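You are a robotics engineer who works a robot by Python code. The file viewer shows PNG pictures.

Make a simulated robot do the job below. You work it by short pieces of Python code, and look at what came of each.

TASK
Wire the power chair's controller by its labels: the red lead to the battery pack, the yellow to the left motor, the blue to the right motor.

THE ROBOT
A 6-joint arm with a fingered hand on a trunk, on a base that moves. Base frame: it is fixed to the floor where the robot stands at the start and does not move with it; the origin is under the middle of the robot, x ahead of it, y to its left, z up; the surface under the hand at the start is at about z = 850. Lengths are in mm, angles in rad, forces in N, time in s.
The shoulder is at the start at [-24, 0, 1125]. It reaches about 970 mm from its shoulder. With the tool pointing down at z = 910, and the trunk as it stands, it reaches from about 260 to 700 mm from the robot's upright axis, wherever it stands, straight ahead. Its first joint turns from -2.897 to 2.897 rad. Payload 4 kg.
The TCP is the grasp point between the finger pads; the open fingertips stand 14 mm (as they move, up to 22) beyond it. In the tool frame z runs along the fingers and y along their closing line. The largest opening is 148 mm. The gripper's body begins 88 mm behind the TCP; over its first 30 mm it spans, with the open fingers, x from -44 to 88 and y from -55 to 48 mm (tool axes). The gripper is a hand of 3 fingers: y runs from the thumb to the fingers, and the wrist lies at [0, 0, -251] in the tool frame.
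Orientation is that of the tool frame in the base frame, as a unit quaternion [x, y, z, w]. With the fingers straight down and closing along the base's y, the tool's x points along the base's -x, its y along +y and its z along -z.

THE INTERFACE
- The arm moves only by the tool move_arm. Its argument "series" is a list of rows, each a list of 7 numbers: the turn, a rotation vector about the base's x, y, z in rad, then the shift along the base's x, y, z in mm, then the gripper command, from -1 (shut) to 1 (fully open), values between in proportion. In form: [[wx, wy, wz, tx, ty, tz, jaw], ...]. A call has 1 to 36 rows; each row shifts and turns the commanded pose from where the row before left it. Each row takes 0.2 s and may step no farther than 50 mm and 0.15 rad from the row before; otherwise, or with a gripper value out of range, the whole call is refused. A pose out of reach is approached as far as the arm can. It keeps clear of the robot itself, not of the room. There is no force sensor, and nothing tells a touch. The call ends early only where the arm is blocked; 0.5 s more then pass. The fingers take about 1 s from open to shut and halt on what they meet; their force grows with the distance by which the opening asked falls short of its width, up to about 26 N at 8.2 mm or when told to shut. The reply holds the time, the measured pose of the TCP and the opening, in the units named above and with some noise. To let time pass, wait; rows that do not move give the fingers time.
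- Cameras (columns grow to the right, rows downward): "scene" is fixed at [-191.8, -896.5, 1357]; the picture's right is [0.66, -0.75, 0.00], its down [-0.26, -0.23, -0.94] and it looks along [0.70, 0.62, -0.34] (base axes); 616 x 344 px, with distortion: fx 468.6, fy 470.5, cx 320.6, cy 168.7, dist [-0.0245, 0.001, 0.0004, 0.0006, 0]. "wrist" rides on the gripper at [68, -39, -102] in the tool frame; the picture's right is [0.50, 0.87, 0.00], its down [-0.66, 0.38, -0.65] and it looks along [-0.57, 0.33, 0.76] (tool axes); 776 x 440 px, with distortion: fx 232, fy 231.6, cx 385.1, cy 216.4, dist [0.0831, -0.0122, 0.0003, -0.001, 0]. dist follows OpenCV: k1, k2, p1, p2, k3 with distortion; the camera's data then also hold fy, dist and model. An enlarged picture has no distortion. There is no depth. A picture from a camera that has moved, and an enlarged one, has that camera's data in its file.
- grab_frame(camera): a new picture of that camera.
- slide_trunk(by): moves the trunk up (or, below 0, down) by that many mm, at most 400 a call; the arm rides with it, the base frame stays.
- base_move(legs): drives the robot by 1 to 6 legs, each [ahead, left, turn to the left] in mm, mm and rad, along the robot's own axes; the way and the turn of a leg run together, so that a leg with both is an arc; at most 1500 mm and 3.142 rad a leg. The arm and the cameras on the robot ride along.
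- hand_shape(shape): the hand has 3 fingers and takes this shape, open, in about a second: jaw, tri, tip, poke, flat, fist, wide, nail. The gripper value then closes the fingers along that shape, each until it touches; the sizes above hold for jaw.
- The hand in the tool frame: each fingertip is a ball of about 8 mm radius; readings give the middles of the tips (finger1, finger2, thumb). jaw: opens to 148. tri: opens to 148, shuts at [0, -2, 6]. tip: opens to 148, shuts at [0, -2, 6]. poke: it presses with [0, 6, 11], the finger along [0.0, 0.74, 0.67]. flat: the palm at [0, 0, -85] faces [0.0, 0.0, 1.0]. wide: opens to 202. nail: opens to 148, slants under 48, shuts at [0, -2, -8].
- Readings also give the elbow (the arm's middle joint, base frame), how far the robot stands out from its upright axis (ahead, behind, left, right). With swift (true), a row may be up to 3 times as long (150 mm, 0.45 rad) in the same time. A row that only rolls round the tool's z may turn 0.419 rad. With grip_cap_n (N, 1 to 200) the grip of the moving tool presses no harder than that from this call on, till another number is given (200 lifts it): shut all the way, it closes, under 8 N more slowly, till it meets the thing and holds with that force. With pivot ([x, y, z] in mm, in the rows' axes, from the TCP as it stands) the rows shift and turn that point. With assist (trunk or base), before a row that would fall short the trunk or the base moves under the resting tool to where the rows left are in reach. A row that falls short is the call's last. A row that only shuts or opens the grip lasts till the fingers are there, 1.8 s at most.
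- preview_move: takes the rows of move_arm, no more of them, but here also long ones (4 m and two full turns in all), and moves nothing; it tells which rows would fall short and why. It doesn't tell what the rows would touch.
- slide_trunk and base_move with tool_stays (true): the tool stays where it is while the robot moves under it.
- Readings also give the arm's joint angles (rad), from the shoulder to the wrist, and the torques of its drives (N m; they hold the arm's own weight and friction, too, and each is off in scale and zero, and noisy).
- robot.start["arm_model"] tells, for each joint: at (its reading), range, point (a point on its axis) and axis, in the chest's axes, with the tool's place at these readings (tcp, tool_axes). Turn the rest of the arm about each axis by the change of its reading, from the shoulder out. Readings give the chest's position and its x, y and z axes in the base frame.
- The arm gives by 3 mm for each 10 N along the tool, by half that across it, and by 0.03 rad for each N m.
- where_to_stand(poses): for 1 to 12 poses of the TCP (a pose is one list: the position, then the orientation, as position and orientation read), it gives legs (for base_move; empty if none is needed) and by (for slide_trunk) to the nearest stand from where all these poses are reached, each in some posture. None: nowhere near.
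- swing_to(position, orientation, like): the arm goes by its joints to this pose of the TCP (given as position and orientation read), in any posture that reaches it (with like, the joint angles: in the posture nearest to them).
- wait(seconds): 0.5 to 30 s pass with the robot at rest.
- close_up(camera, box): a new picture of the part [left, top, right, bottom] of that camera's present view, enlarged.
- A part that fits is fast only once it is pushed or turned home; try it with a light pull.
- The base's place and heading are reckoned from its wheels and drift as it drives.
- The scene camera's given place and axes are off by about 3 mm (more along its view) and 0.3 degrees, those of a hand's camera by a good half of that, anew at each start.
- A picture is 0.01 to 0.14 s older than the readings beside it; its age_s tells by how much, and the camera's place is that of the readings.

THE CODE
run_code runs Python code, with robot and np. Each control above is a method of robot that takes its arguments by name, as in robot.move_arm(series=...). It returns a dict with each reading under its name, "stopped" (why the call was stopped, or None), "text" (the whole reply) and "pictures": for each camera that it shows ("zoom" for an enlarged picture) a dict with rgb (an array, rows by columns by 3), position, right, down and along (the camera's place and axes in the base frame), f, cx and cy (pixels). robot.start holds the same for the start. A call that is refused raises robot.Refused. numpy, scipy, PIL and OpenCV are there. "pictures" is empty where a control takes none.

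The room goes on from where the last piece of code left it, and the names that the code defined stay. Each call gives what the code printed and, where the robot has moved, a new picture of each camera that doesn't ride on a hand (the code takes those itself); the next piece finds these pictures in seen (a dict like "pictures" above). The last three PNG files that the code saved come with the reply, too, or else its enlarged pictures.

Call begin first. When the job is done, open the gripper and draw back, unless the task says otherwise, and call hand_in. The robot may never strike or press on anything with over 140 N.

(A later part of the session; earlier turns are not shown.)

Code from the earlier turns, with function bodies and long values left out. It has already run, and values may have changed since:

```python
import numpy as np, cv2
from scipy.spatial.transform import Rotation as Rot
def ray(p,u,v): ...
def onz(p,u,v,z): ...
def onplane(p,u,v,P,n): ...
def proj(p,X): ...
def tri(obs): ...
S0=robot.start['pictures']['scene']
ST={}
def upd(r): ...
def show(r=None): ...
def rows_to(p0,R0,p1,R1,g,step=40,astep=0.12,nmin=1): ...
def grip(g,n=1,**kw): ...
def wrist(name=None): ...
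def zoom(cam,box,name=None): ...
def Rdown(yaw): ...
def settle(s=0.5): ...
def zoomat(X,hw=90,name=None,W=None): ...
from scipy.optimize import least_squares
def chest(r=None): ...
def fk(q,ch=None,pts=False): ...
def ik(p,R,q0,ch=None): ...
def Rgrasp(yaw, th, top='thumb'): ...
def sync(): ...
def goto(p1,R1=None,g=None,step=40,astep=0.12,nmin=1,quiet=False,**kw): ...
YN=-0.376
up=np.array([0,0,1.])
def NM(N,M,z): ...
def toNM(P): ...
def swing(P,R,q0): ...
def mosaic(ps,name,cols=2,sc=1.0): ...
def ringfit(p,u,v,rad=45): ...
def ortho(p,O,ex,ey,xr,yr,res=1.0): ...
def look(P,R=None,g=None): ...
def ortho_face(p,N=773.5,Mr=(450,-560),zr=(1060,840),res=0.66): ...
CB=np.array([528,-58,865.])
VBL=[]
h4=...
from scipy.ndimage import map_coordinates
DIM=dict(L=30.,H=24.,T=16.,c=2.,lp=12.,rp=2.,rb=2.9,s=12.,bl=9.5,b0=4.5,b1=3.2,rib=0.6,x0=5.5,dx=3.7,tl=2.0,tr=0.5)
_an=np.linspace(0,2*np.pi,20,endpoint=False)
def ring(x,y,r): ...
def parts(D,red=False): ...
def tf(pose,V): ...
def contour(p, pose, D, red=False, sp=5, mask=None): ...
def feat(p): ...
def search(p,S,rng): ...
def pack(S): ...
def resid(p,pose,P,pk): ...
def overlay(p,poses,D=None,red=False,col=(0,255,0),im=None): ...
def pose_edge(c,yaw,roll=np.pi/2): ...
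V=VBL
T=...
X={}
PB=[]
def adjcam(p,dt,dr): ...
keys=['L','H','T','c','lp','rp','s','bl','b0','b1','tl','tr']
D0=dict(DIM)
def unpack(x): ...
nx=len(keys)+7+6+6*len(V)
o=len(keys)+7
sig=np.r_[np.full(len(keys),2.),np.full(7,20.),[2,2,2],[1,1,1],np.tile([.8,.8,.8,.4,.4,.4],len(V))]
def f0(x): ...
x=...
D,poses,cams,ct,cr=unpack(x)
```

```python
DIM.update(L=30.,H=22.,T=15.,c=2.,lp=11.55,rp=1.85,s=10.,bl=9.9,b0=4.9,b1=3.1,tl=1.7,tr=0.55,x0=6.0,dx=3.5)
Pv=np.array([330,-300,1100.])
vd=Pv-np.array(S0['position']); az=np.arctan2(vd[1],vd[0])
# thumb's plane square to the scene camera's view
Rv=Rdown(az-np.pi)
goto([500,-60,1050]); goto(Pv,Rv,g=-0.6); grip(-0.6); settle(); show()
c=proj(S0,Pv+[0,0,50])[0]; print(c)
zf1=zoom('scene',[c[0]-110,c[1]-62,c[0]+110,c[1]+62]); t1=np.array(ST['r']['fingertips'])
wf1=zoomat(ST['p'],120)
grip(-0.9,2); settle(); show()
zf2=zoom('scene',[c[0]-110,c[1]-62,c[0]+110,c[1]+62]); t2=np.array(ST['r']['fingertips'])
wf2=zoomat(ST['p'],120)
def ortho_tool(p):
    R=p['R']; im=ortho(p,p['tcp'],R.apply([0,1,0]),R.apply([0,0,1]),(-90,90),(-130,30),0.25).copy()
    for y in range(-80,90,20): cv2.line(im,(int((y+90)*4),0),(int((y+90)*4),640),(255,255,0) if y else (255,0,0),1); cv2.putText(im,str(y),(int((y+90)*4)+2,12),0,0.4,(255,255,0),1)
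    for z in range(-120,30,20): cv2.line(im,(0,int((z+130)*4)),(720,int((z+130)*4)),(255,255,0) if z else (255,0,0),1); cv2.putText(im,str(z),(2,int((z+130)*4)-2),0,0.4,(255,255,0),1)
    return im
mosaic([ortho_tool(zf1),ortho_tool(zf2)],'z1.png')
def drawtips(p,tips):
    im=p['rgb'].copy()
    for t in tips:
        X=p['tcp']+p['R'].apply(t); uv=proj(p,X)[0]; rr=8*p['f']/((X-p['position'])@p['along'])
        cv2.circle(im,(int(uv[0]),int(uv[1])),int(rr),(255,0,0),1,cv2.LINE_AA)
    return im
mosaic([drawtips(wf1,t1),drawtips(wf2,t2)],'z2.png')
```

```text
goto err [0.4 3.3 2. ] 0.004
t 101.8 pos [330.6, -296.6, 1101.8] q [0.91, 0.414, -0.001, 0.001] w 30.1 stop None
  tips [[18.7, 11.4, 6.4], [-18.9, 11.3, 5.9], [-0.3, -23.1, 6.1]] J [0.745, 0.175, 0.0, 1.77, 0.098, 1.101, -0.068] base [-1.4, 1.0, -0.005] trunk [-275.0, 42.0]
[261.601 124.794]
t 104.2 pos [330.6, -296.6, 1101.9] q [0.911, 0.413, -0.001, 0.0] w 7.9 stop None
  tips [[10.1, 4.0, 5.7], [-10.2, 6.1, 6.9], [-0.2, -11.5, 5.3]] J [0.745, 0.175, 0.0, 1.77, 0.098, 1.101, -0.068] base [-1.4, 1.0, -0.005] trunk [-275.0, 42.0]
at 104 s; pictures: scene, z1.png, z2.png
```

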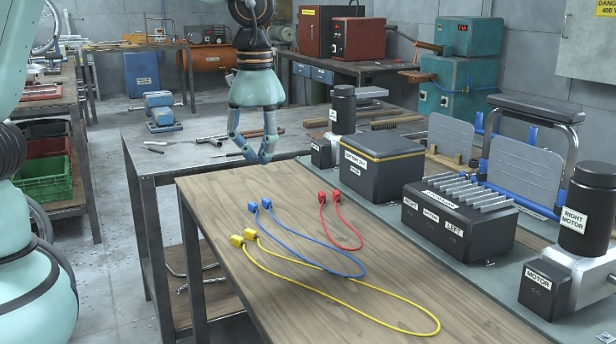

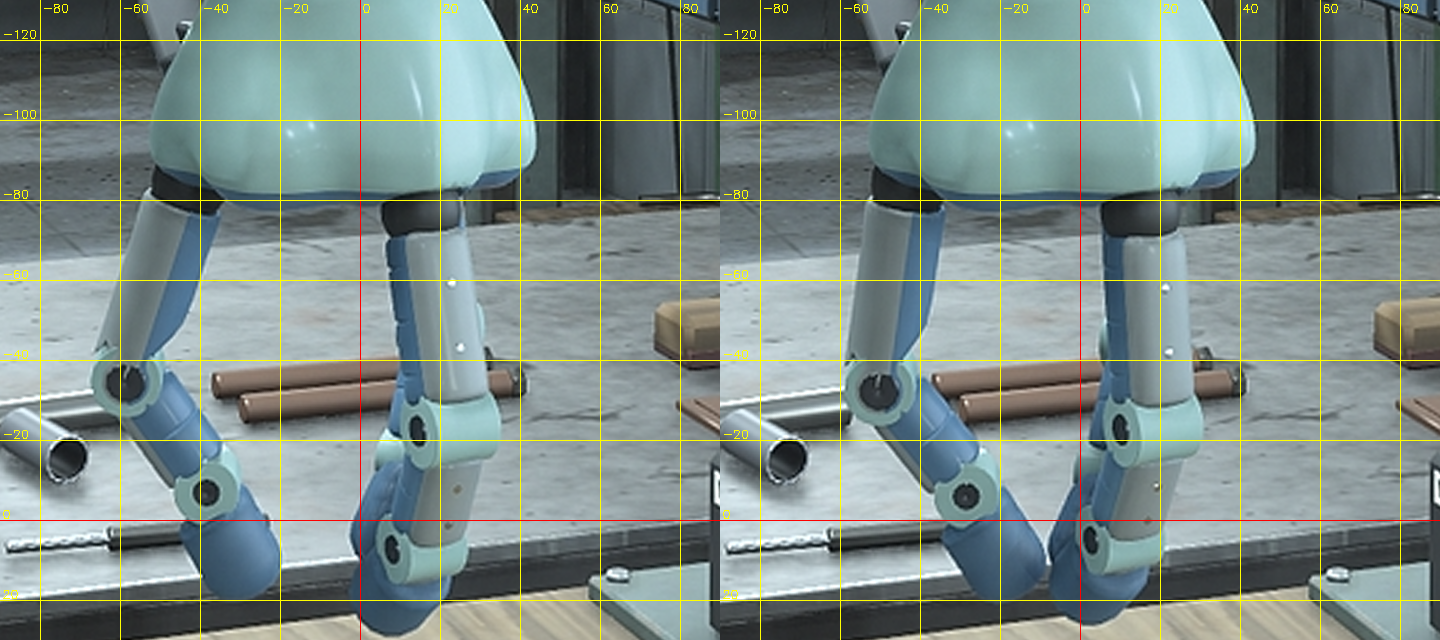

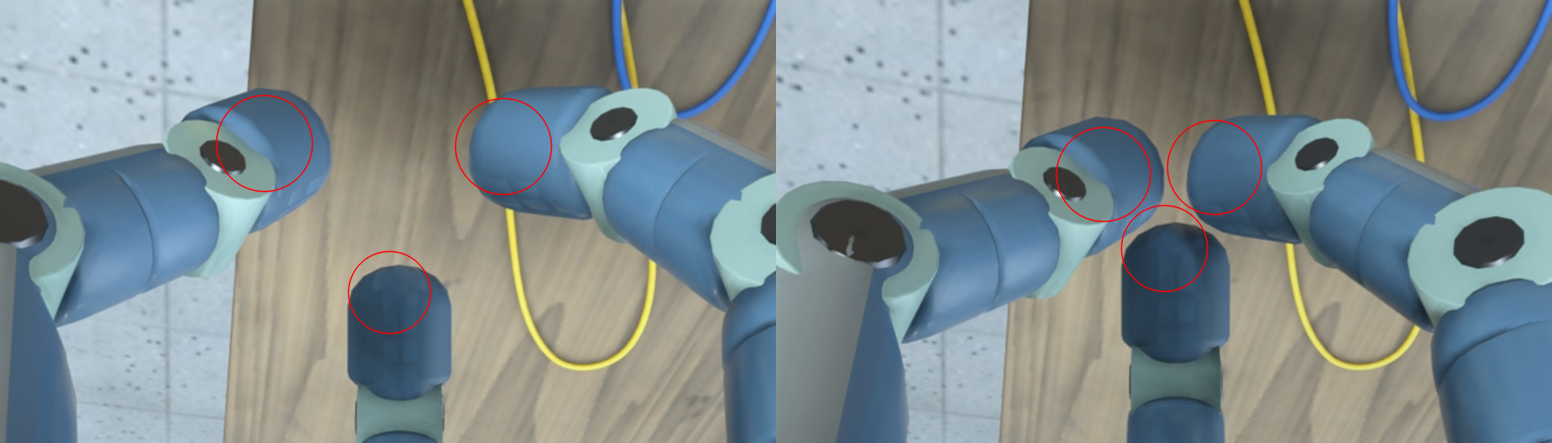

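```python
h5=r'''
def fitplug(cams,pose,D=None,red=False,mode='table',rngs=(14,9,6,4,3),masks=None,zsig=1.5,z0=None,prior=None):
    # mode table: x,y,z,yaw free; mode free: 6 dof
    D=D or DIM; P=parts(D,red); masks=masks or [None]*len(cams); p0=pose
    def mk(x):
        if mode=='table': return (p0[0]+x[:3],Rot.from_euler('z',x[3]/30)*p0[1])
        return (p0[0]+x[:3],Rot.from_rotvec(x[3:]/30)*p0[1])
    x=np.zeros(4 if mode=='table' else 6)
    for rng in rngs:
        PK=[pack(search(c,contour(c,mk(x),D,red,mask=mk_),rng)) for c,mk_ in zip(cams,masks)]
        def f(x,raw=False):
            r=np.concatenate([resid(c,mk(x),P,pk) for c,pk in zip(cams,PK) if len(pk[0])])
            if raw: return r
            sc=max(1,rng/4); r=np.sign(r)*np.sqrt(np.log1p((r/sc)**2))/1.5
            ex=[(mk(x)[0][2]-z0)/zsig] if z0 is not None else []
            return np.r_[r,x/(8 if prior is None else prior),ex]
        x=least_squares(f,x,max_nfev=20).x
    r=f(x,True)
    return mk(x),(len(r),round(float(np.median(np.abs(r))),2),round(float(np.mean(np.abs(r)<1.5)),2))
def cal(p):
    q=adjcam(p,CT,CR); return q
def desc(ps):
    a=ps[1].apply([1,0,0]); h=ps[1].apply([0,1,0])
    return f"c={ps[0].round(1)} NM={toNM(ps[0]).round(1)} yaw={np.degrees(np.arctan2(a[1],a[0])):.1f} pitchup={np.degrees(np.arcsin(a[2])):.1f} h_z={np.degrees(np.arcsin(h[2])):.1f}"
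TIP={'f1':np.array([71,41,6.]),'f2':np.array([-71,41,6.]),'thumb':np.array([0,-82,6.])}
'''
open('helpers5.py','w').write(h5); exec(h5)
CT=np.array([-1.3,0,0.]); CR=np.radians([0.155,-0.134,-0.081])
PB=poses
yawb=np.radians(78.5); ab=np.array([np.cos(yawb),np.sin(yawb),0]); lb=np.array([-ab[1],ab[0],0])
mid=(PB[0][0]+PB[1][0])/2-2*ab; mid[2]=850
Rt=Rgrasp(yawb-np.pi,np.radians(-12),'f2')
Pt=mid+[0,0,45]-Rt.apply(TIP['f2'])
print(Pt,[Pt+Rt.apply(t) for t in TIP.values()], ik(Pt,Rt,ST['r']['joint angles']))
goto([Pt[0],Pt[1],1050],Rt,g=1)
W=look(Pt,Rt,1); show()
z=cal(zoomat(mid+[0,0,20],65,W=W))
ps=[fitplug([z],pb,z0=861,zsig=3) for pb in PB]
for p_,q_ in ps: print(desc(p_),q_)
z['tcp']=ST['p']; im=drawtips(z,ST['r']['fingertips'])
mosaic([W,overlay(z,[p_[0] for p_ in ps],im=im)],'z1.png')
```

```text
[548.093  18.711 917.915] [array([625.917,  45.064, 920.568]), array([532.36 , -58.654, 895.   ]), array([486.749,  73.39 , 920.571])] (array([0.061, 0.623, 0.   , 1.567, 0.299, 0.812, 0.459]), 4.200295966381325e-13)
goto err [ 2.507  2.089 -1.215] 0.001
t 108.6 pos [550.6, 20.7, 917.0] q [0.907, 0.409, 0.061, -0.085] w 147.2 stop None
  tips [[70.5, 40.5, 5.9], [-71.5, 40.5, 7.0], [0.0, -82.2, 6.0]] J [0.054, 0.628, 0.0, 1.56, 0.298, 0.812, 0.463] base [-1.4, 1.0, -0.005] trunk [-275.0, 42.0]
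<string>:24: RuntimeWarning: invalid value encountered in arcsin
c=[512.1 -54.7 860.5] NM=[496.4 137.1 860.5] yaw=78.7 pitchup=0.0 h_z=nan (128, 0.22, 0.99)
c=[551.3 -62.4 860.5] NM=[535.7 144.4 860.5] yaw=78.7 pitchup=-0.0 h_z=nan (127, 0.24, 0.98)
at 109 s; pictures: scene, z1.png
```

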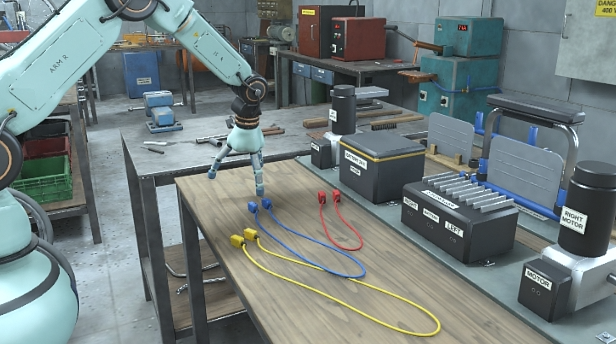

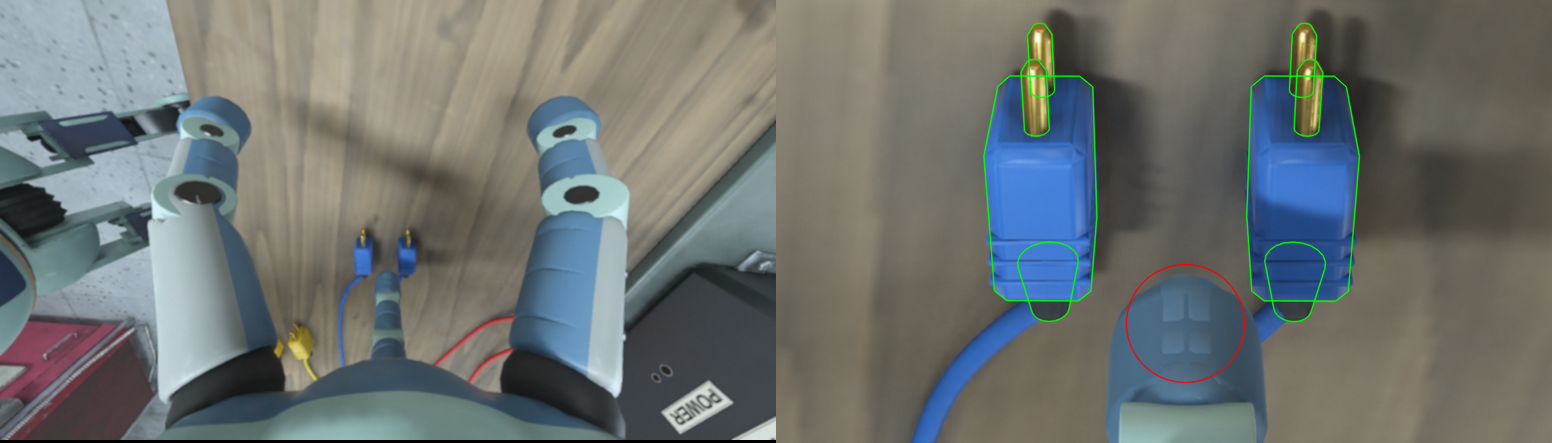

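```python
def tipnow(k='f2'):
    i={'f1':0,'f2':1,'thumb':2}[k]; return ST['p']+ST['R'].apply(ST['r']['fingertips'][i])
def rel(d,**kw): return goto(ST['cp']+np.array(d,float),**kw)
PB=[p_[0] for p_ in ps]
mid=(PB[0][0]+PB[1][0])/2-2*ab; mid[2]=850
e=mid+[0,0,33]-tipnow(); print(e)
rel(e,step=5); settle(); print(tipnow()-mid,(tipnow()-mid)@lb)
e=mid+[0,0,19]-tipnow(); e[:2]*=0.5
rel(e,step=4); settle(); print(tipnow()-mid,(tipnow()-mid)@lb)
z=cal(zoomat(mid+[0,0,15],65)); z['tcp']=ST['p']
mosaic([drawtips(z,ST['r']['fingertips']),zoom('scene',[215,180,315,236])],'z1.png')
```

```text
[ -2.978  -4.039 -10.061]
goto err [-0.515  3.628 -0.354] 0.001
[-2.922  1.839 33.661] 3.2297923195478773
[-1.022 -0.561 19.461] 0.88945233816705
at 112 s; pictures: scene, z1.png
```

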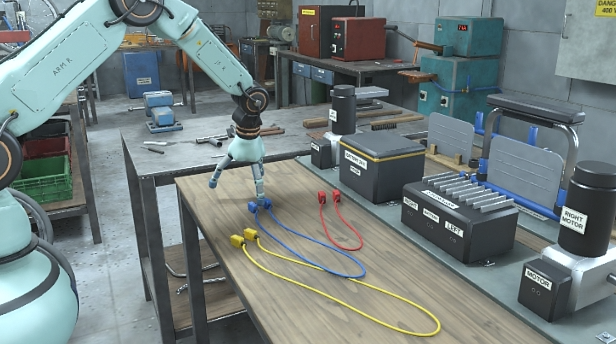

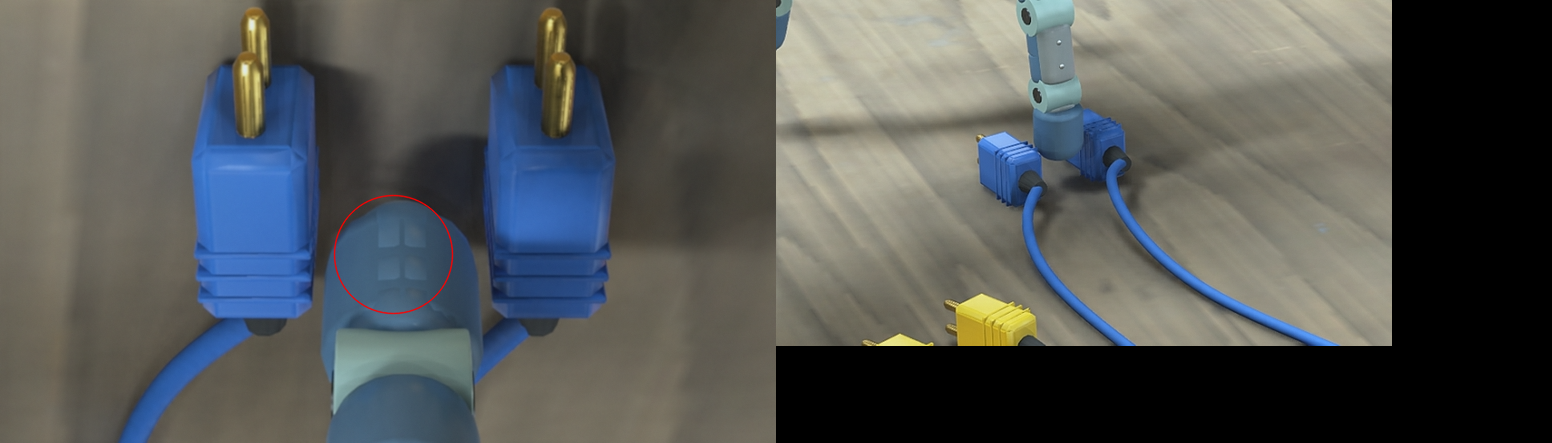

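```python
def path(pts,g=None,**kw):
    g=ST['g'] if g is None else g; ST['g']=g
    rows=[]; c=ST['cp'].copy()
    for P in pts:
        rows.append([0,0,0,*map(float,np.array(P)-c),g]); c=np.array(P,float)
    r=upd(robot.move_arm(series=rows,**kw)); ST['cp']=c
    if r['stopped']: print('STOPPED',r['stopped']); sync()
    return r
ARC=[(2,0),(4,0.7),(6,2),(8,3.5),(10,5),(12,6.5),(14,7.8),(16,9),(18,10),(20,10.8),(22,11.5),(24,12)]
rel(2*ab,step=2)
C0=ST['cp'].copy()
path([C0+lb*s+up*h for s,h in ARC]); settle()
z=cal(zoomat(mid+[0,0,15]+10*lb,75))
mosaic([z,zoom('scene',[215,180,315,236])],'z1.png')
```

```text
goto err [ 0.525  3.188 -0.093] 0.001
at 115 s; pictures: scene, z1.png
```

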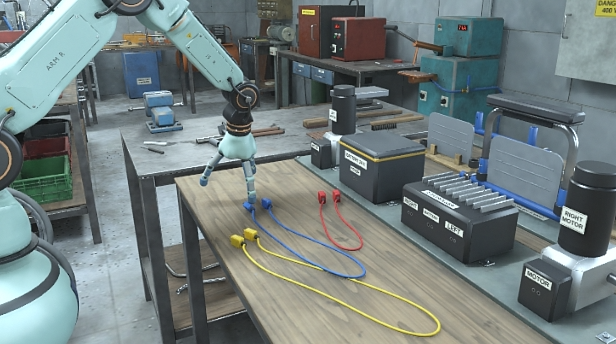

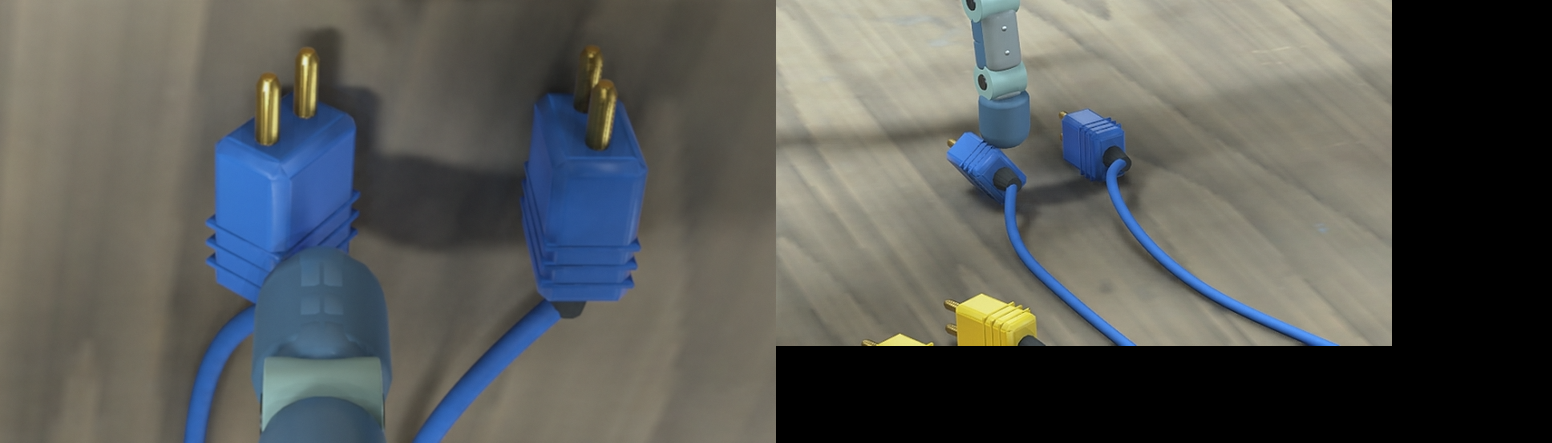

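```python
ims=[]
path([C0+lb*s+up*h for s,h in [(26,12),(28,11.5),(30,11),(32,10)]]); settle()
ims+= [zoomat(mid+[0,0,15]+20*lb,75),zoom('scene',[215,180,315,236])]
print(tipnow()-mid)
path([C0+lb*s+up*h for s,h in [(34,9),(36,8),(37,7),(38,6)]]); settle()
ims+= [zoomat(mid+[0,0,15]+20*lb,75),zoom('scene',[215,180,315,236])]
print(tipnow()-mid)
path([C0+lb*38+up*h for h in [8,11,14,18,22,26]]); settle(1.5)
ims+= [zoomat(mid+[0,0,15]+20*lb,75),zoom('scene',[215,180,315,236])]
mosaic(ims,'z1.png')
```

```text
[-32.322   7.839  29.661]
[-39.612   9.298  25.888]
at 122 s; pictures: scene, z1.png
```

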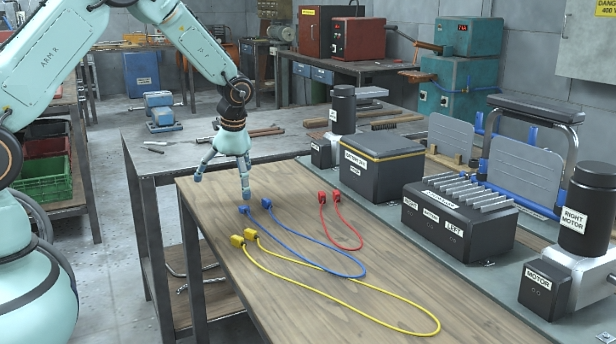

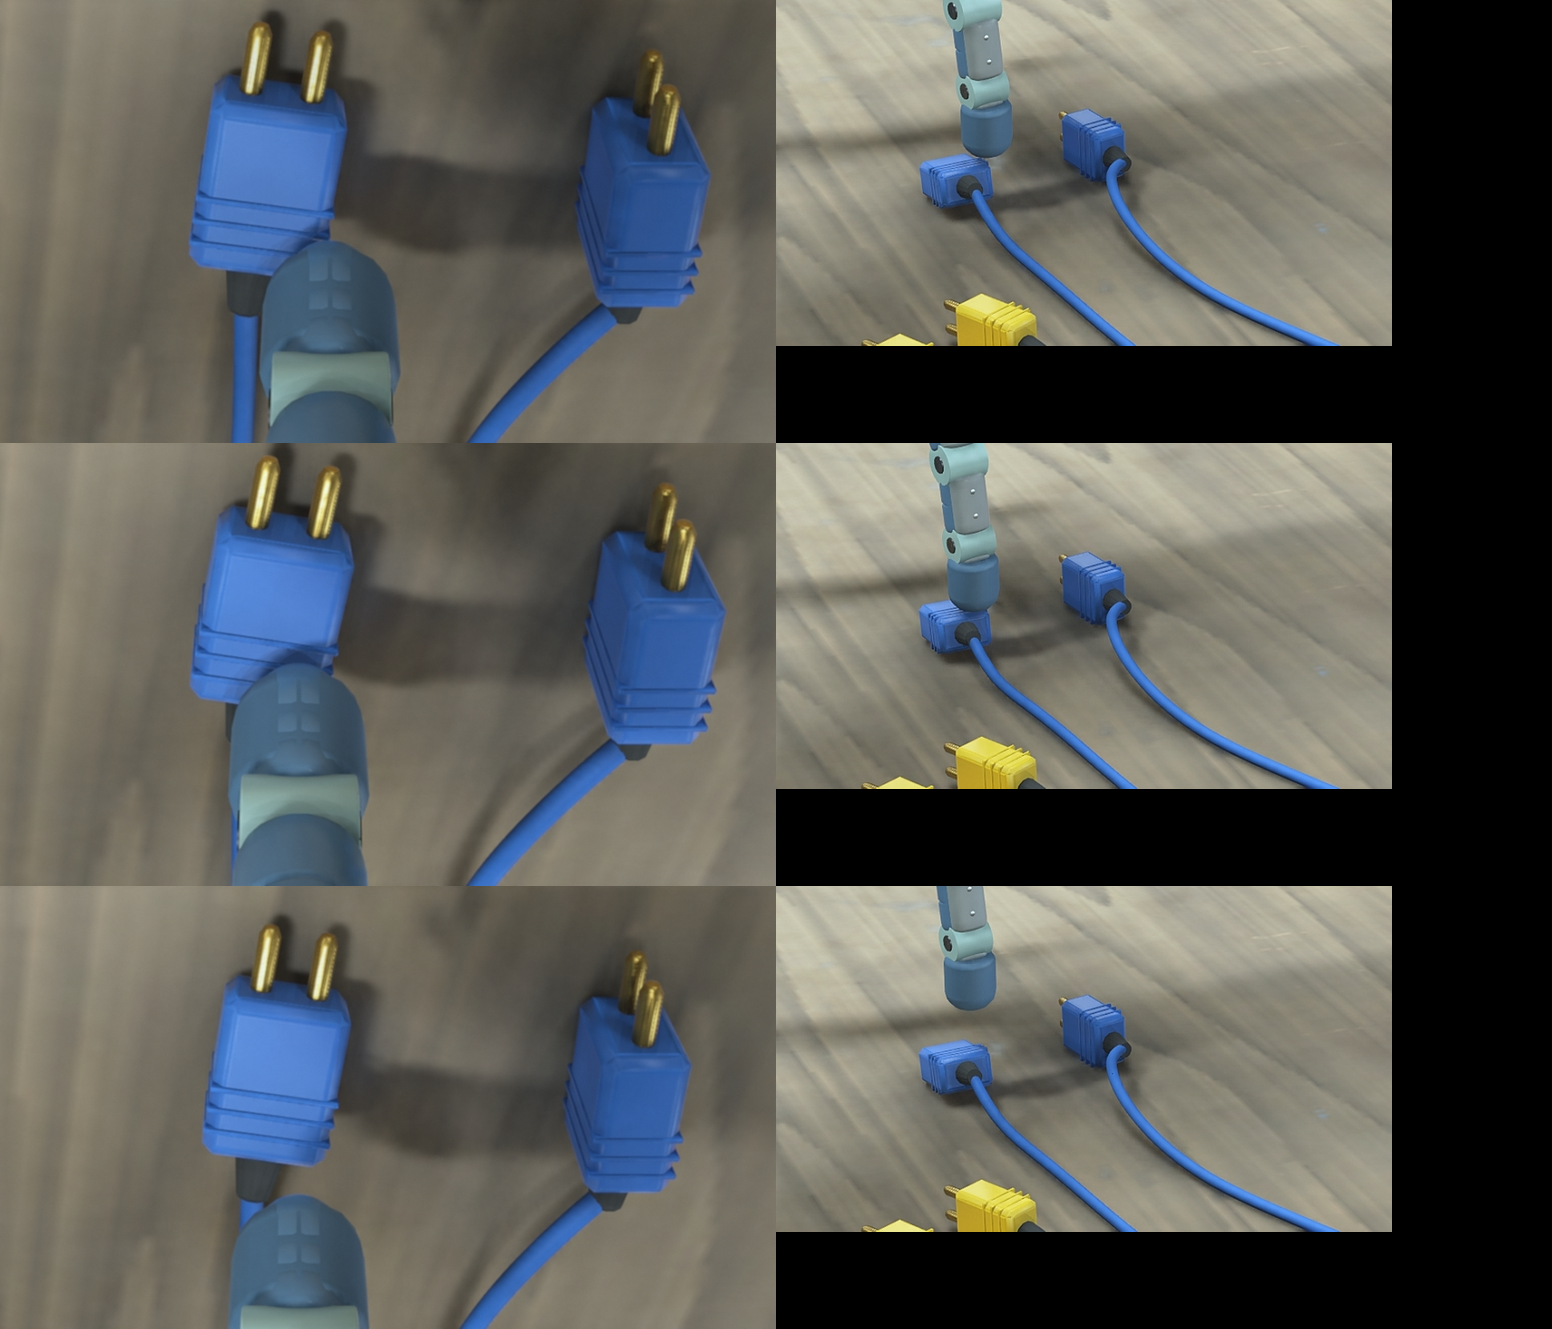

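```python
def desc(ps):
    a=ps[1].apply([1,0,0]); h=ps[1].apply([0,1,0])
    return f"c={ps[0].round(1)} NM={toNM(ps[0]).round(1)} yaw={np.degrees(np.arctan2(a[1],a[0])):.1f} pitchup={np.degrees(np.arcsin(np.clip(a[2],-1,1))):.1f} h_z={np.degrees(np.arcsin(np.clip(h[2],-1,1))):.1f}"
def keypts(D,name):
    L=D['L']/2
    return {'tl':[L+D['lp'],D['s']/2,0],'tr':[L+D['lp'],-D['s']/2,0],'bl':[L,D['s']/2,0],'br':[L,-D['s']/2,0],'boot':[-L-D['bl'],0,0],'c':[0,0,0]}[name]
def initfit(obs,pose,D=None,st=6.,sr=0.25):
    # obs: (cam,name,u,v); weak prior at pose
    D=D or DIM
    mk=lambda x:(pose[0]+x[:3],Rot.from_rotvec(x[3:])*pose[1])
    def f(x): return np.r_[np.concatenate([(proj(c,tf(mk(x),np.array(keypts(D,k),float)))[0]-[u,v])/3 for c,k,u,v in obs]),x[:3]/st,x[3:]/sr]
    return mk(least_squares(f,np.zeros(6)).x)
c3=cal(ims[4])
g0=pose_edge(PB[0][0]+20*lb-2*up,yawb-0.1,0)
g1=initfit([(c3,'tl',271,925-886),(c3,'tr',329,933-886),(c3,'bl',263,985-886),(c3,'br',322,993-886),(c3,'boot',252,1195-886)],g0)
print(desc(g1))
fp,q_=fitplug([c3],g1,mode='free',rngs=(8,5,3,3)); print(desc(fp),q_)
mosaic([overlay(c3,[fp])],'z1.png',1)
```

```text
c=[491.1 -46.4 860.1] NM=[473.8 137.2 860.1] yaw=68.5 pitchup=-15.3 h_z=-0.1
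c=[491.  -45.6 861.6] NM=[473.5 137.9 861.6] yaw=68.9 pitchup=-12.7 h_z=-0.1 (161, 0.25, 1.0)
at 122 s; pictures: z1.png
```

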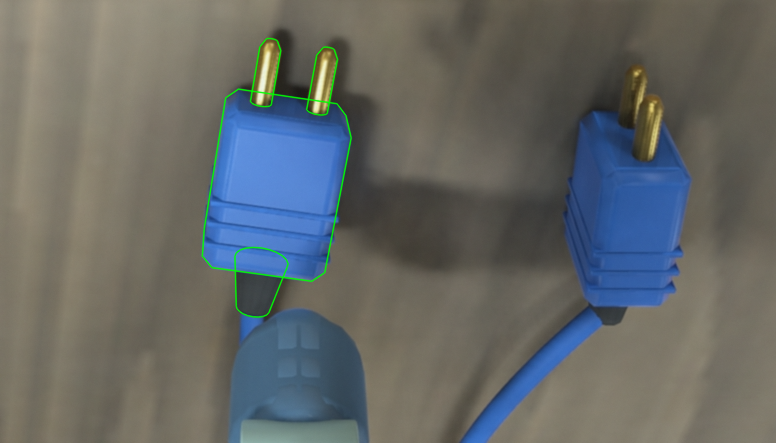

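```python
h6=r'''
def grasp_pose(ps,th=np.radians(50),a_s=-8.5,t_s=-1.0,H=22.):
    R0=Rgrasp(0,th,'f1'); z=np.array([np.sin(th),0,-np.cos(th)]); d=np.array([np.cos(th),0,np.sin(th)])
    r=(H/2+8)/0.866
    tcp=np.array([a_s,0,t_s])-6*z+r/2*d
    Rp=ps[1]
    if Rp.apply([0,0,1])[2]<0: Rp=Rp*Rot.from_euler('x',np.pi)
    return ps[0]+Rp.apply(tcp), Rp*R0
def track(poses,q0,nper=8,ch=None):
    q=np.array(q0,float); out=[]
    for (p0,R0),(p1,R1) in zip(poses[:-1],poses[1:]):
        w=(R1*R0.inv()).as_rotvec()
        for s in np.linspace(0,1,nper+1)[1:]:
            q,e=ik(np.array(p0)*(1-s)+np.array(p1)*s,Rot.from_rotvec(w*s)*R0,q,ch); out.append(np.r_[q,e])
    return np.array(out)
def hand_pts(p,R,r):
    # spheres (centre, radius) that cover the hand for a tip radius r
    out=[]
    for an in np.radians([30,150,270]):
        u=np.array([np.cos(an),np.sin(an),0])
        for rr,zz,rad in [(r,6,8),(r+2,1,10),(np.interp(r,[10,23,82],[22,34,82]),-13,11),(np.interp(r,[10,23,82],[47,54,75]),-40,13),(38,-88,14)]:
            out.append((p+R.apply(u*rr+[0,0,zz]),rad))
    out.append((p+R.apply([72,-41,-108]),24)); out.append((p+R.apply([0,0,-180]),45)); out.append((p+R.apply([0,0,-251]),55))
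    return out
BOXES=[(773,1000,-5,185,850,1003),(773,1000,-325,-112,850,964),(773,850,296,368,850,945),(773,850,-532,-460,850,945),(810,930,275,390,850,1140),(810,930,-555,-440,850,1140),(738,1100,-600,440,850,867),(354,1100,-900,480,700,850)]
def clearance(p,R,r):
    best=[]
    for i,(c,rad) in enumerate(hand_pts(p,R,r)):
        q=toNM(c)
        for j,b in enumerate(BOXES):
            lo=np.array(b[0::2]);hi=np.array(b[1::2]); d=np.linalg.norm(np.maximum(0,np.maximum(lo-q,q-hi)))-rad
            best.append((round(float(d),1),i,j))
    return sorted(best)[:3]
'''
open('helpers6.py','w').write(h6); exec(h6)
B1=fp
Pg,Rg=grasp_pose(B1); print(Pg,Rg.apply([0,0,1]),clearance(Pg,Rg,32))
for q0 in ([0.3,0.5,0,1.8,1.2,1.0,-1],[0.3,0.5,0,1.8,-1.8,-1.0,2]):
    q,e=ik(Pg,Rg,q0); print(q,e)
    RI=Rgrasp(YN,np.radians(50),'f1')
    print(track([(Pg,Rg),(Pg+[0,0,100],Rg),(NM(680,-250,980),RI),(NM(750,-250,910),RI)],q,4).round(2))
```

```text
[489.758 -48.761 873.907] [ 0.22   0.565 -0.795] [(1.4, 10, 7), (1.5, 5, 7), (2.7, 11, 7)]
[ 0.393  0.685  0.     1.826  1.037  0.847 -1.394] 5.674292097441025e-13
[[ 0.4   0.63  0.    1.83  1.    0.87 -1.34  0.  ]
 [ 0.4   0.58  0.    1.84  0.97  0.9  -1.29  0.  ]
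 [ 0.4   0.53  0.    1.83  0.94  0.93 -1.24  0.  ]
 [ 0.4   0.48  0.    1.83  0.9   0.97 -1.19  0.  ]
 [ 0.59  0.5   0.    1.85  1.11  0.87 -1.19  0.  ]
 [ 0.73  0.54  0.    1.82  1.33  0.77 -1.15  0.  ]
 [ 0.8   0.61  0.    1.73  1.55  0.62 -1.06  0.  ]
 [ 0.82  0.71  0.    1.56  1.72  0.41 -0.91  0.  ]
 [ 0.81  0.77  0.    1.49  1.72  0.39 -0.89  0.  ]
 [ 0.79  0.84  0.    1.41  1.7   0.38 -0.86  0.  ]
 [ 0.78  0.9   0.    1.32  1.66  0.37 -0.81  0.  ]
 [ 0.77  0.97  0.    1.23  1.61  0.35 -0.75  0.  ]]
[ 0.393  0.685  0.     1.826 -2.104 -0.847  1.748] 8.229531614907392e-13
[[ 0.4   0.63  0.    1.83 -2.14 -0.87  1.8   0.  ]
 [ 0.4   0.58  0.    1.84 -2.17 -0.9   1.85  0.  ]
 [ 0.4   0.53  0.    1.83 -2.21 -0.93  1.9   0.  ]
 [ 0.4   0.48  0.    1.83 -2.24 -0.97  1.95  0.  ]
 [ 0.59  0.5   0.    1.85 -2.03 -0.87  1.95  0.  ]
 [ 0.72  0.54  0.    1.82 -1.81 -0.77  1.99  0.  ]
 [ 0.8   0.61  0.    1.73 -1.59 -0.62  2.08  0.  ]
 [ 0.82  0.71  0.    1.56 -1.42 -0.41  2.23  0.  ]
 [ 0.81  0.77  0.    1.49 -1.42 -0.39  2.25  0.  ]
 [ 0.79  0.84  0.    1.41 -1.44 -0.38  2.28  0.  ]
 [ 0.78  0.9   0.    1.32 -1.48 -0.37  2.33  0.  ]
 [ 0.77  0.97  0.    1.23 -1.53 -0.35  2.4   0.  ]]
at 122 s; pictures: none, as the robot has not moved
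```

```python
def gr(r): return float(np.clip(((r-8)*2)/74-1,-1,1))
def fingermask(p,grow=1.0):
    im=np.zeros(p['rgb'].shape[:2],np.uint8); R=p['R']; tips=np.array(ST['r']['fingertips'])
    tcp=np.array(p['position'])-R.apply(CAMT)
    for t in tips:
        r=np.hypot(t[0],t[1]); u=np.array([t[0],t[1],0])/r
        ch=[(r+1,t[2]-2,9),(r+4,t[2]-8,10.5),(np.interp(r,[10,23,82],[22,34,82]),-13,11),(np.interp(r,[10,23,82],[47,54,75]),-40,12)]
        for (r0,z0,a0),(r1,z1,a1) in zip(ch[:-1],ch[1:]):
            for s in np.linspace(0,1,6):
                X=tcp+R.apply(u*(r0+(r1-r0)*s)+[0,0,z0+(z1-z0)*s]); dep=(X-p['position'])@p['along']
                uv=proj(p,X)[0]; cv2.circle(im,(int(uv[0]),int(uv[1])),int((a0+(a1-a0)*s+grow)*p['f']/dep),1,-1)
    return im
CAMT=np.array([68,-39,-102])-1.3*np.array([.5,.866,0])
rel([0,0,60])
goto(Pg+[0,0,90],Rg,g=gr(33))
W=look(Pg+[0,0,30],Rg); show()
z=cal(zoomat(B1[0],65,W=W))
fp,q_=fitplug([z],B1,mode='free',masks=[fingermask(z)],rngs=(20,14,9,6,4,3)); print(desc(fp),q_)
im=overlay(z,[fp]); im[fingermask(z)>0]//=2
mosaic([W,im],'z1.png')
```

```text
goto err [ 0.163  3.212 -0.793] 0.004
goto err [-2.458  2.261 -0.007] 0.003
t 126.3 pos [487.4, -46.3, 904.1] q [0.615, 0.721, 0.303, -0.106] w 49.3 stop None
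  tips [[28.1, 16.0, 5.4], [-28.3, 16.2, 5.7], [0.6, -33.0, 5.6]] J [0.393, 0.616, 0.0, 1.85, 1.005, 0.873, -1.344] base [-1.4, 1.0, -0.005] trunk [-275.0, 42.0]
c=[492.3 -44.6 860.4] NM=[474.3 139.3 860.4] yaw=69.1 pitchup=-12.0 h_z=0.2 (206, 0.24, 0.97)
at 126 s; pictures: scene, z1.png
```

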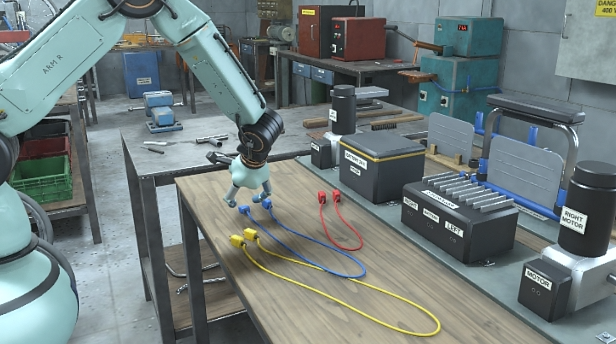

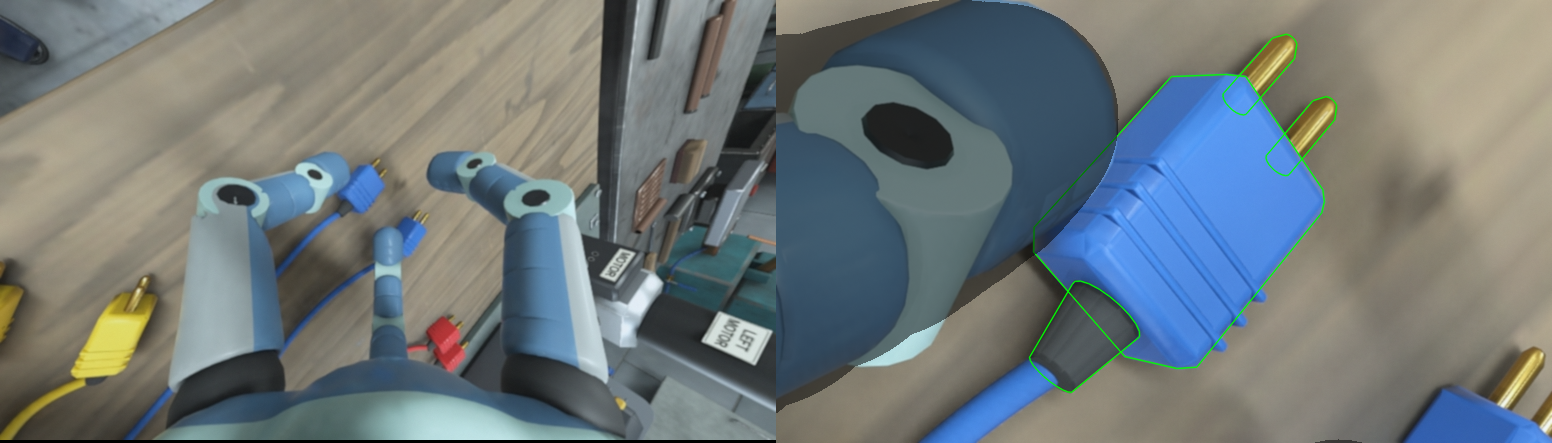

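```python
def camR(z):
    # tool orientation from the camera's own (uncorrected) axes
    return z['R']
def tcpc(z): return np.array(z['position'])-z['R'].apply(CAMT)
def meas(ps,D=None,red=False,rngs=(20,14,9,6,4,3),hw=65):
    settle(); z=cal(zoomat(ps[0],hw)); z['mask']=fingermask(z)
    fp,q_=fitplug([z],ps,D,red,mode='free',masks=[z['mask']],rngs=rngs)
    z['ov']=overlay(z,[fp],D,red); print('  plug',desc(fp),q_)
    return fp,z
def inplug(fp,z):
    Rp=fp[1]
    if Rp.apply([0,0,1])[2]<0: Rp=Rp*Rot.from_euler('x',np.pi)
    t=tcpc(z); T=[Rp.inv().apply(t+z['R'].apply(x)-fp[0]) for x in ST['r']['fingertips']]
    zt=Rp.inv().apply(z['R'].apply([0,0,1]))
    print('  tips in plug frame: top',T[0].round(1),'right',T[1].round(1),'left',T[2].round(1),'theta',round(np.degrees(np.arctan2(zt[0],-zt[2])),1))
B1=fp
Pg,Rg=grasp_pose(B1)
goto(ST['cp']+Pg+[0,0,10]-tcpc(z),Rg,step=6)
B1,z=meas(B1); inplug(B1,z); Pg,Rg=grasp_pose(B1); print(Pg-tcpc(z))
goto(ST['cp']+Pg-tcpc(z),step=4)
B1,z=meas(B1); inplug(B1,z); Pg,Rg=grasp_pose(B1); print(Pg-tcpc(z),ST['p'])
mosaic([z['ov'],zoom('scene',[205,170,305,226])],'z1.png')
```

```text
goto err [0.572 4.29  0.101] 0.004
  plug c=[492.1 -44.5 860.1] NM=[474.  139.3 860.1] yaw=69.2 pitchup=-12.0 h_z=0.2 (232, 0.2, 1.0)
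  tips in plug frame: top [17.6 -1.8 43. ] right [-13.6 -30.1   5.4] left [-13.2  27.    5.8] theta 50.0
[ -2.124  -0.145 -10.412]
goto err [0.196 4.635 1.013] 0.003
  plug c=[493.2 -43.7 860.5] NM=[474.8 140.4 860.5] yaw=69.1 pitchup=-12.0 h_z=0.1 (240, 0.24, 0.99)
  tips in plug frame: top [18.9  0.6 34.7] right [-11.7 -28.   -2.6] left [-11.9  28.2  -1.7] theta 50.2
[ 0.375 -0.73  -1.937] [491.9 -45.6 872.6]
at 129 s; pictures: scene, z1.png
```

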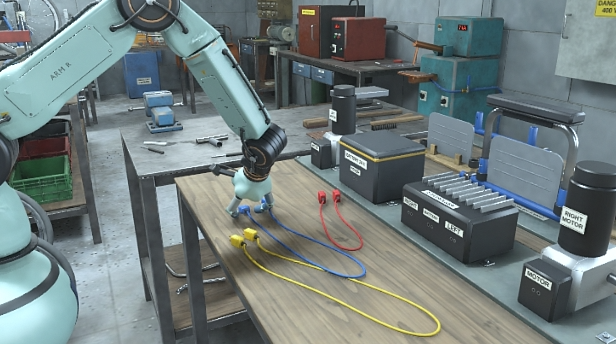

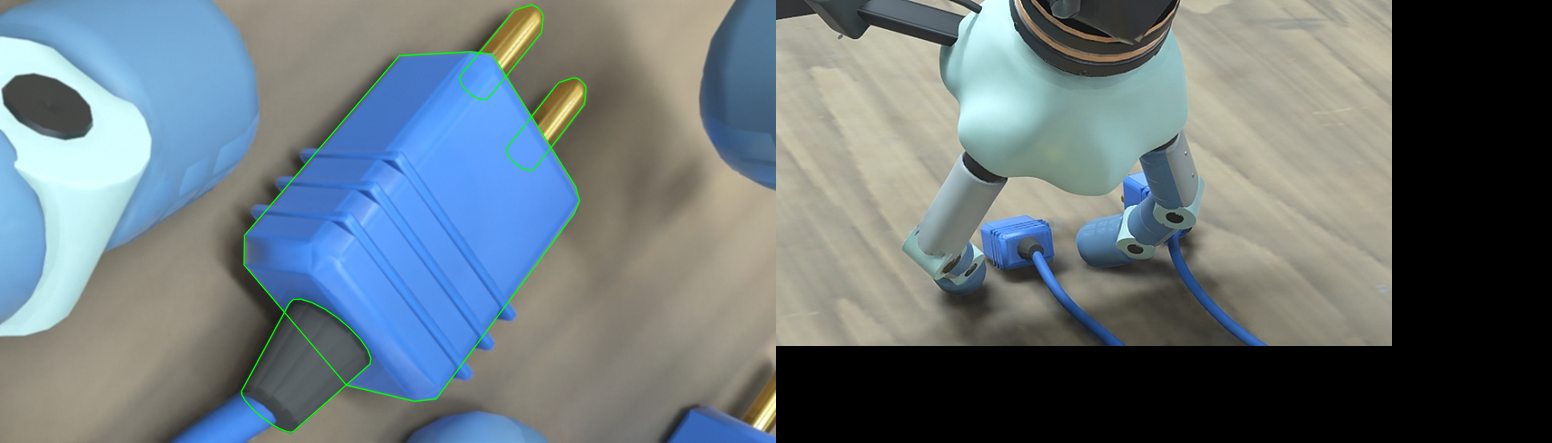

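```python
grip(gr(27),2)
Pg,Rg=grasp_pose(B1,a_s=-7.5,t_s=-1)
rel((Pg-tcpc(z))*[1,1,0.7],step=2,quiet=True)
B1,z=meas(B1); inplug(B1,z)
r=grip(-1,1); r=grip(-1,3); show()
B1,z2=meas(B1,rngs=(25,14,9,6,4,3)); inplug(B1,z2)
mosaic([z['ov'],z2['ov'],z2,zoom('scene',[205,170,305,226])],'z1.png')
```

```text
plug c=[494.5 -43.2 859.3] NM=[475.8 141.4 859.3] yaw=72.2 pitchup=-12.5 h_z=0.2 (219, 0.26, 0.99)
  tips in plug frame: top [14.5 -0.1 28.9] right [-12.1 -22.8  -3. ] left [-9.9 24.  -2. ] theta 50.6
t 133.3 pos [492.0, -47.3, 871.3] q [0.614, 0.719, 0.308, -0.111] w 22.2 stop None
  tips [[9.5, 5.3, 5.3], [-16.9, 10.1, 4.9], [-0.4, -20.2, 4.6]] J [0.393, 0.7, 0.0, 1.817, 1.049, 0.86, -1.403] base [-1.4, 1.0, -0.005] trunk [-275.0, 42.0]
  plug c=[494.3 -44.3 858.4] NM=[476.  140.3 858.4] yaw=72.4 pitchup=-8.9 h_z=-0.0 (142, 0.37, 0.97)
  tips in plug frame: top [ 5.1  0.4 16. ] right [ -9.8 -15.7   1.7] left [-8.9 18.8  0.8] theta 47.2
at 134 s; pictures: scene, z1.png
```

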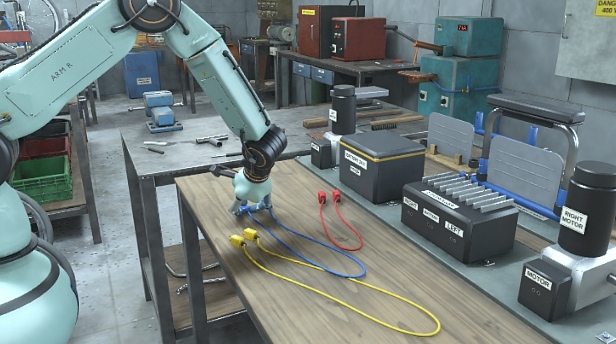

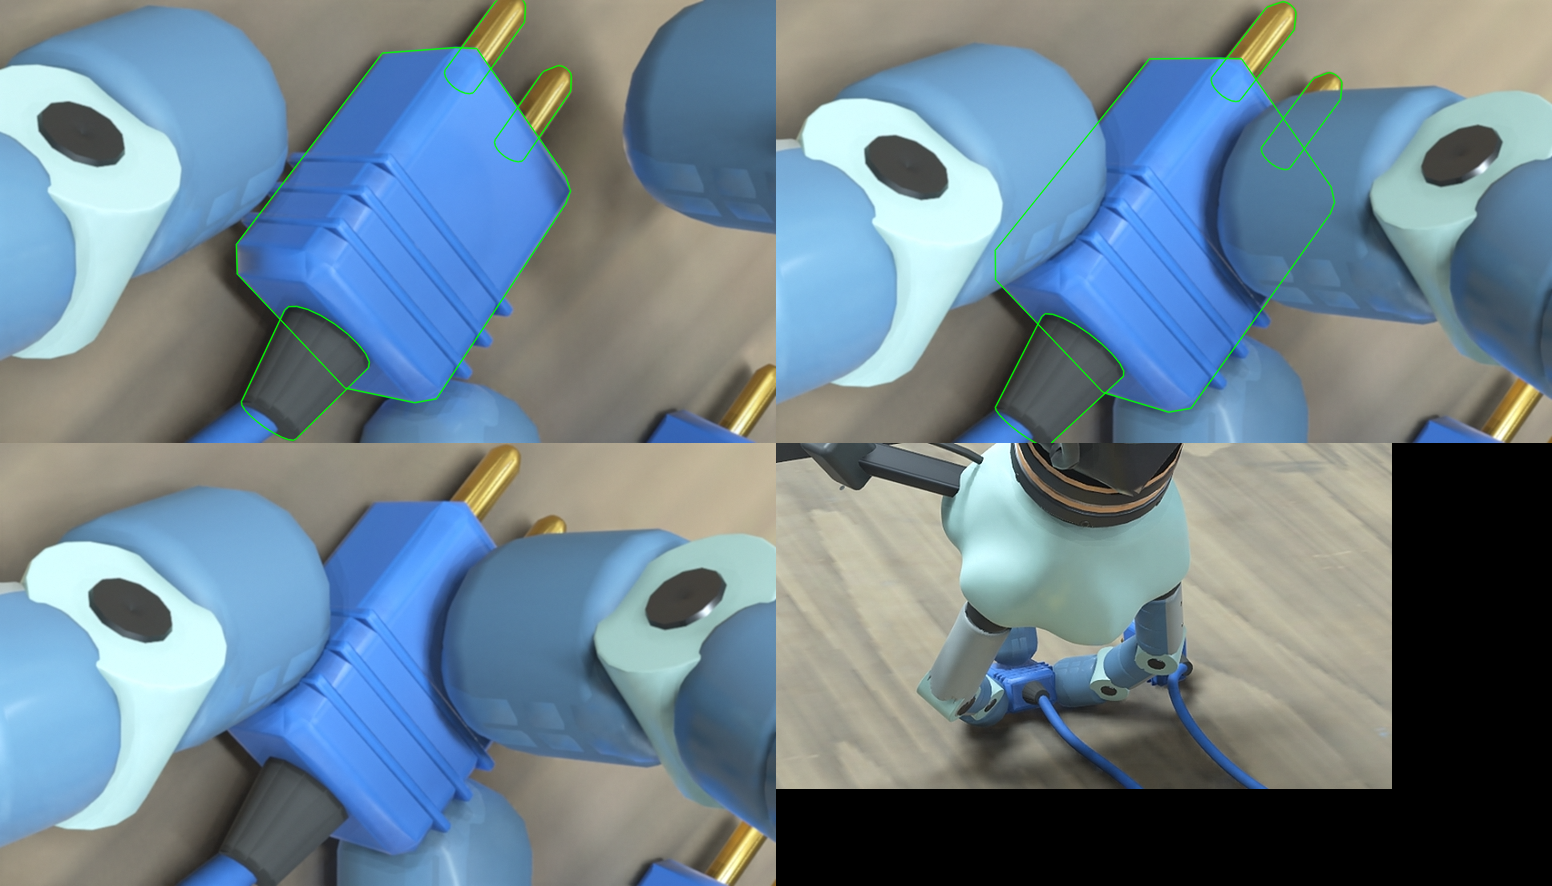

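```python
def to_hand(fp,z): return (z['R'].inv().apply(fp[0]-tcpc(z)), z['R'].inv()*fp[1])
def from_hand(h,p=None,R=None):
    p=ST['p'] if p is None else p; R=R or ST['R']
    return (p+R.apply(h[0]),R*h[1])
def meas_hand(h,D=None,red=False,rngs=(16,9,6,4,3),hw=65,at=None):
    settle(); z=cal(zoomat(from_hand(h)[0] if at is None else at,hw)); z['mask']=fingermask(z)
    fp,q_=fitplug([z],from_hand(h,tcpc(z),z['R']),D,red,mode='free',masks=[z['mask']],rngs=rngs)
    z['ov']=overlay(z,[fp],D,red); h2=to_hand(fp,z)
    print('  plug',desc(fp),q_,'| change in hand',(h2[0]-h[0]).round(1),np.degrees((h2[1]*h[1].inv()).as_rotvec()).round(1))
    return h2,fp,z
HB=to_hand(B1,z2)
rel([0,0,15],step=5)
HB,fp,za=meas_hand(HB); inplug(fp,za); show()
rel([0,0,60],step=10)
HB,fp,zb=meas_hand(HB); inplug(fp,zb); show()
c=proj(S0,ST['p'])[0]
mosaic([za['ov'],zb['ov'],zoom('scene',[c[0]-60,c[1]-20,c[0]+60,c[1]+48])],'z1.png')
```

```text
goto err [-0.327  3.251  0.115] 0.002
  plug c=[493.4 -44.6 875.2] NM=[475.3 139.7 875.2] yaw=71.3 pitchup=-17.8 h_z=-4.2 (41, 0.37, 0.83) | change in hand [ 0.6 -0.4 -2.2] [ 1.  -9.1 -2.8]
  tips in plug frame: top [-2.6 -1.4 11.7] right [ -7.4 -15.7  -0.5] left [-8.  17.   0.4] theta 55.9
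t 135.4 pos [492.1, -46.8, 885.2] q [0.614, 0.719, 0.307, -0.11] w 22.4 stop None
  tips [[3.6, 2.9, 1.4], [-14.0, 10.7, 4.0], [-0.1, -18.9, 3.6]] J [0.393, 0.667, 0.0, 1.822, 1.028, 0.873, -1.374] base [-1.4, 1.0, -0.005] trunk [-275.0, 42.0]
goto err [0.473 2.951 0.315] 0.002
  plug c=[494.6 -45.4 935.6] NM=[476.7 139.4 935.6] yaw=70.1 pitchup=-17.8 h_z=-4.1 (46, 0.55, 0.74) | change in hand [-0.9 -0.4  0.8] [-0.7 -0.4  1. ]
  tips in plug frame: top [-2.6 -0.5 12. ] right [ -8.  -14.8   0.3] left [-8.5 16.8  1.6] theta 55.9
t 137.8 pos [492.8, -47.1, 945.7] q [0.614, 0.719, 0.307, -0.11] w 22.0 stop None
  tips [[3.2, 1.8, 2.1], [-14.4, 9.3, 3.7], [-0.1, -18.9, 3.6]] J [0.4, 0.543, 0.0, 1.827, 0.948, 0.942, -1.25] base [-1.4, 1.0, -0.005] trunk [-275.0, 42.0]
at 138 s; pictures: scene, z1.png
```

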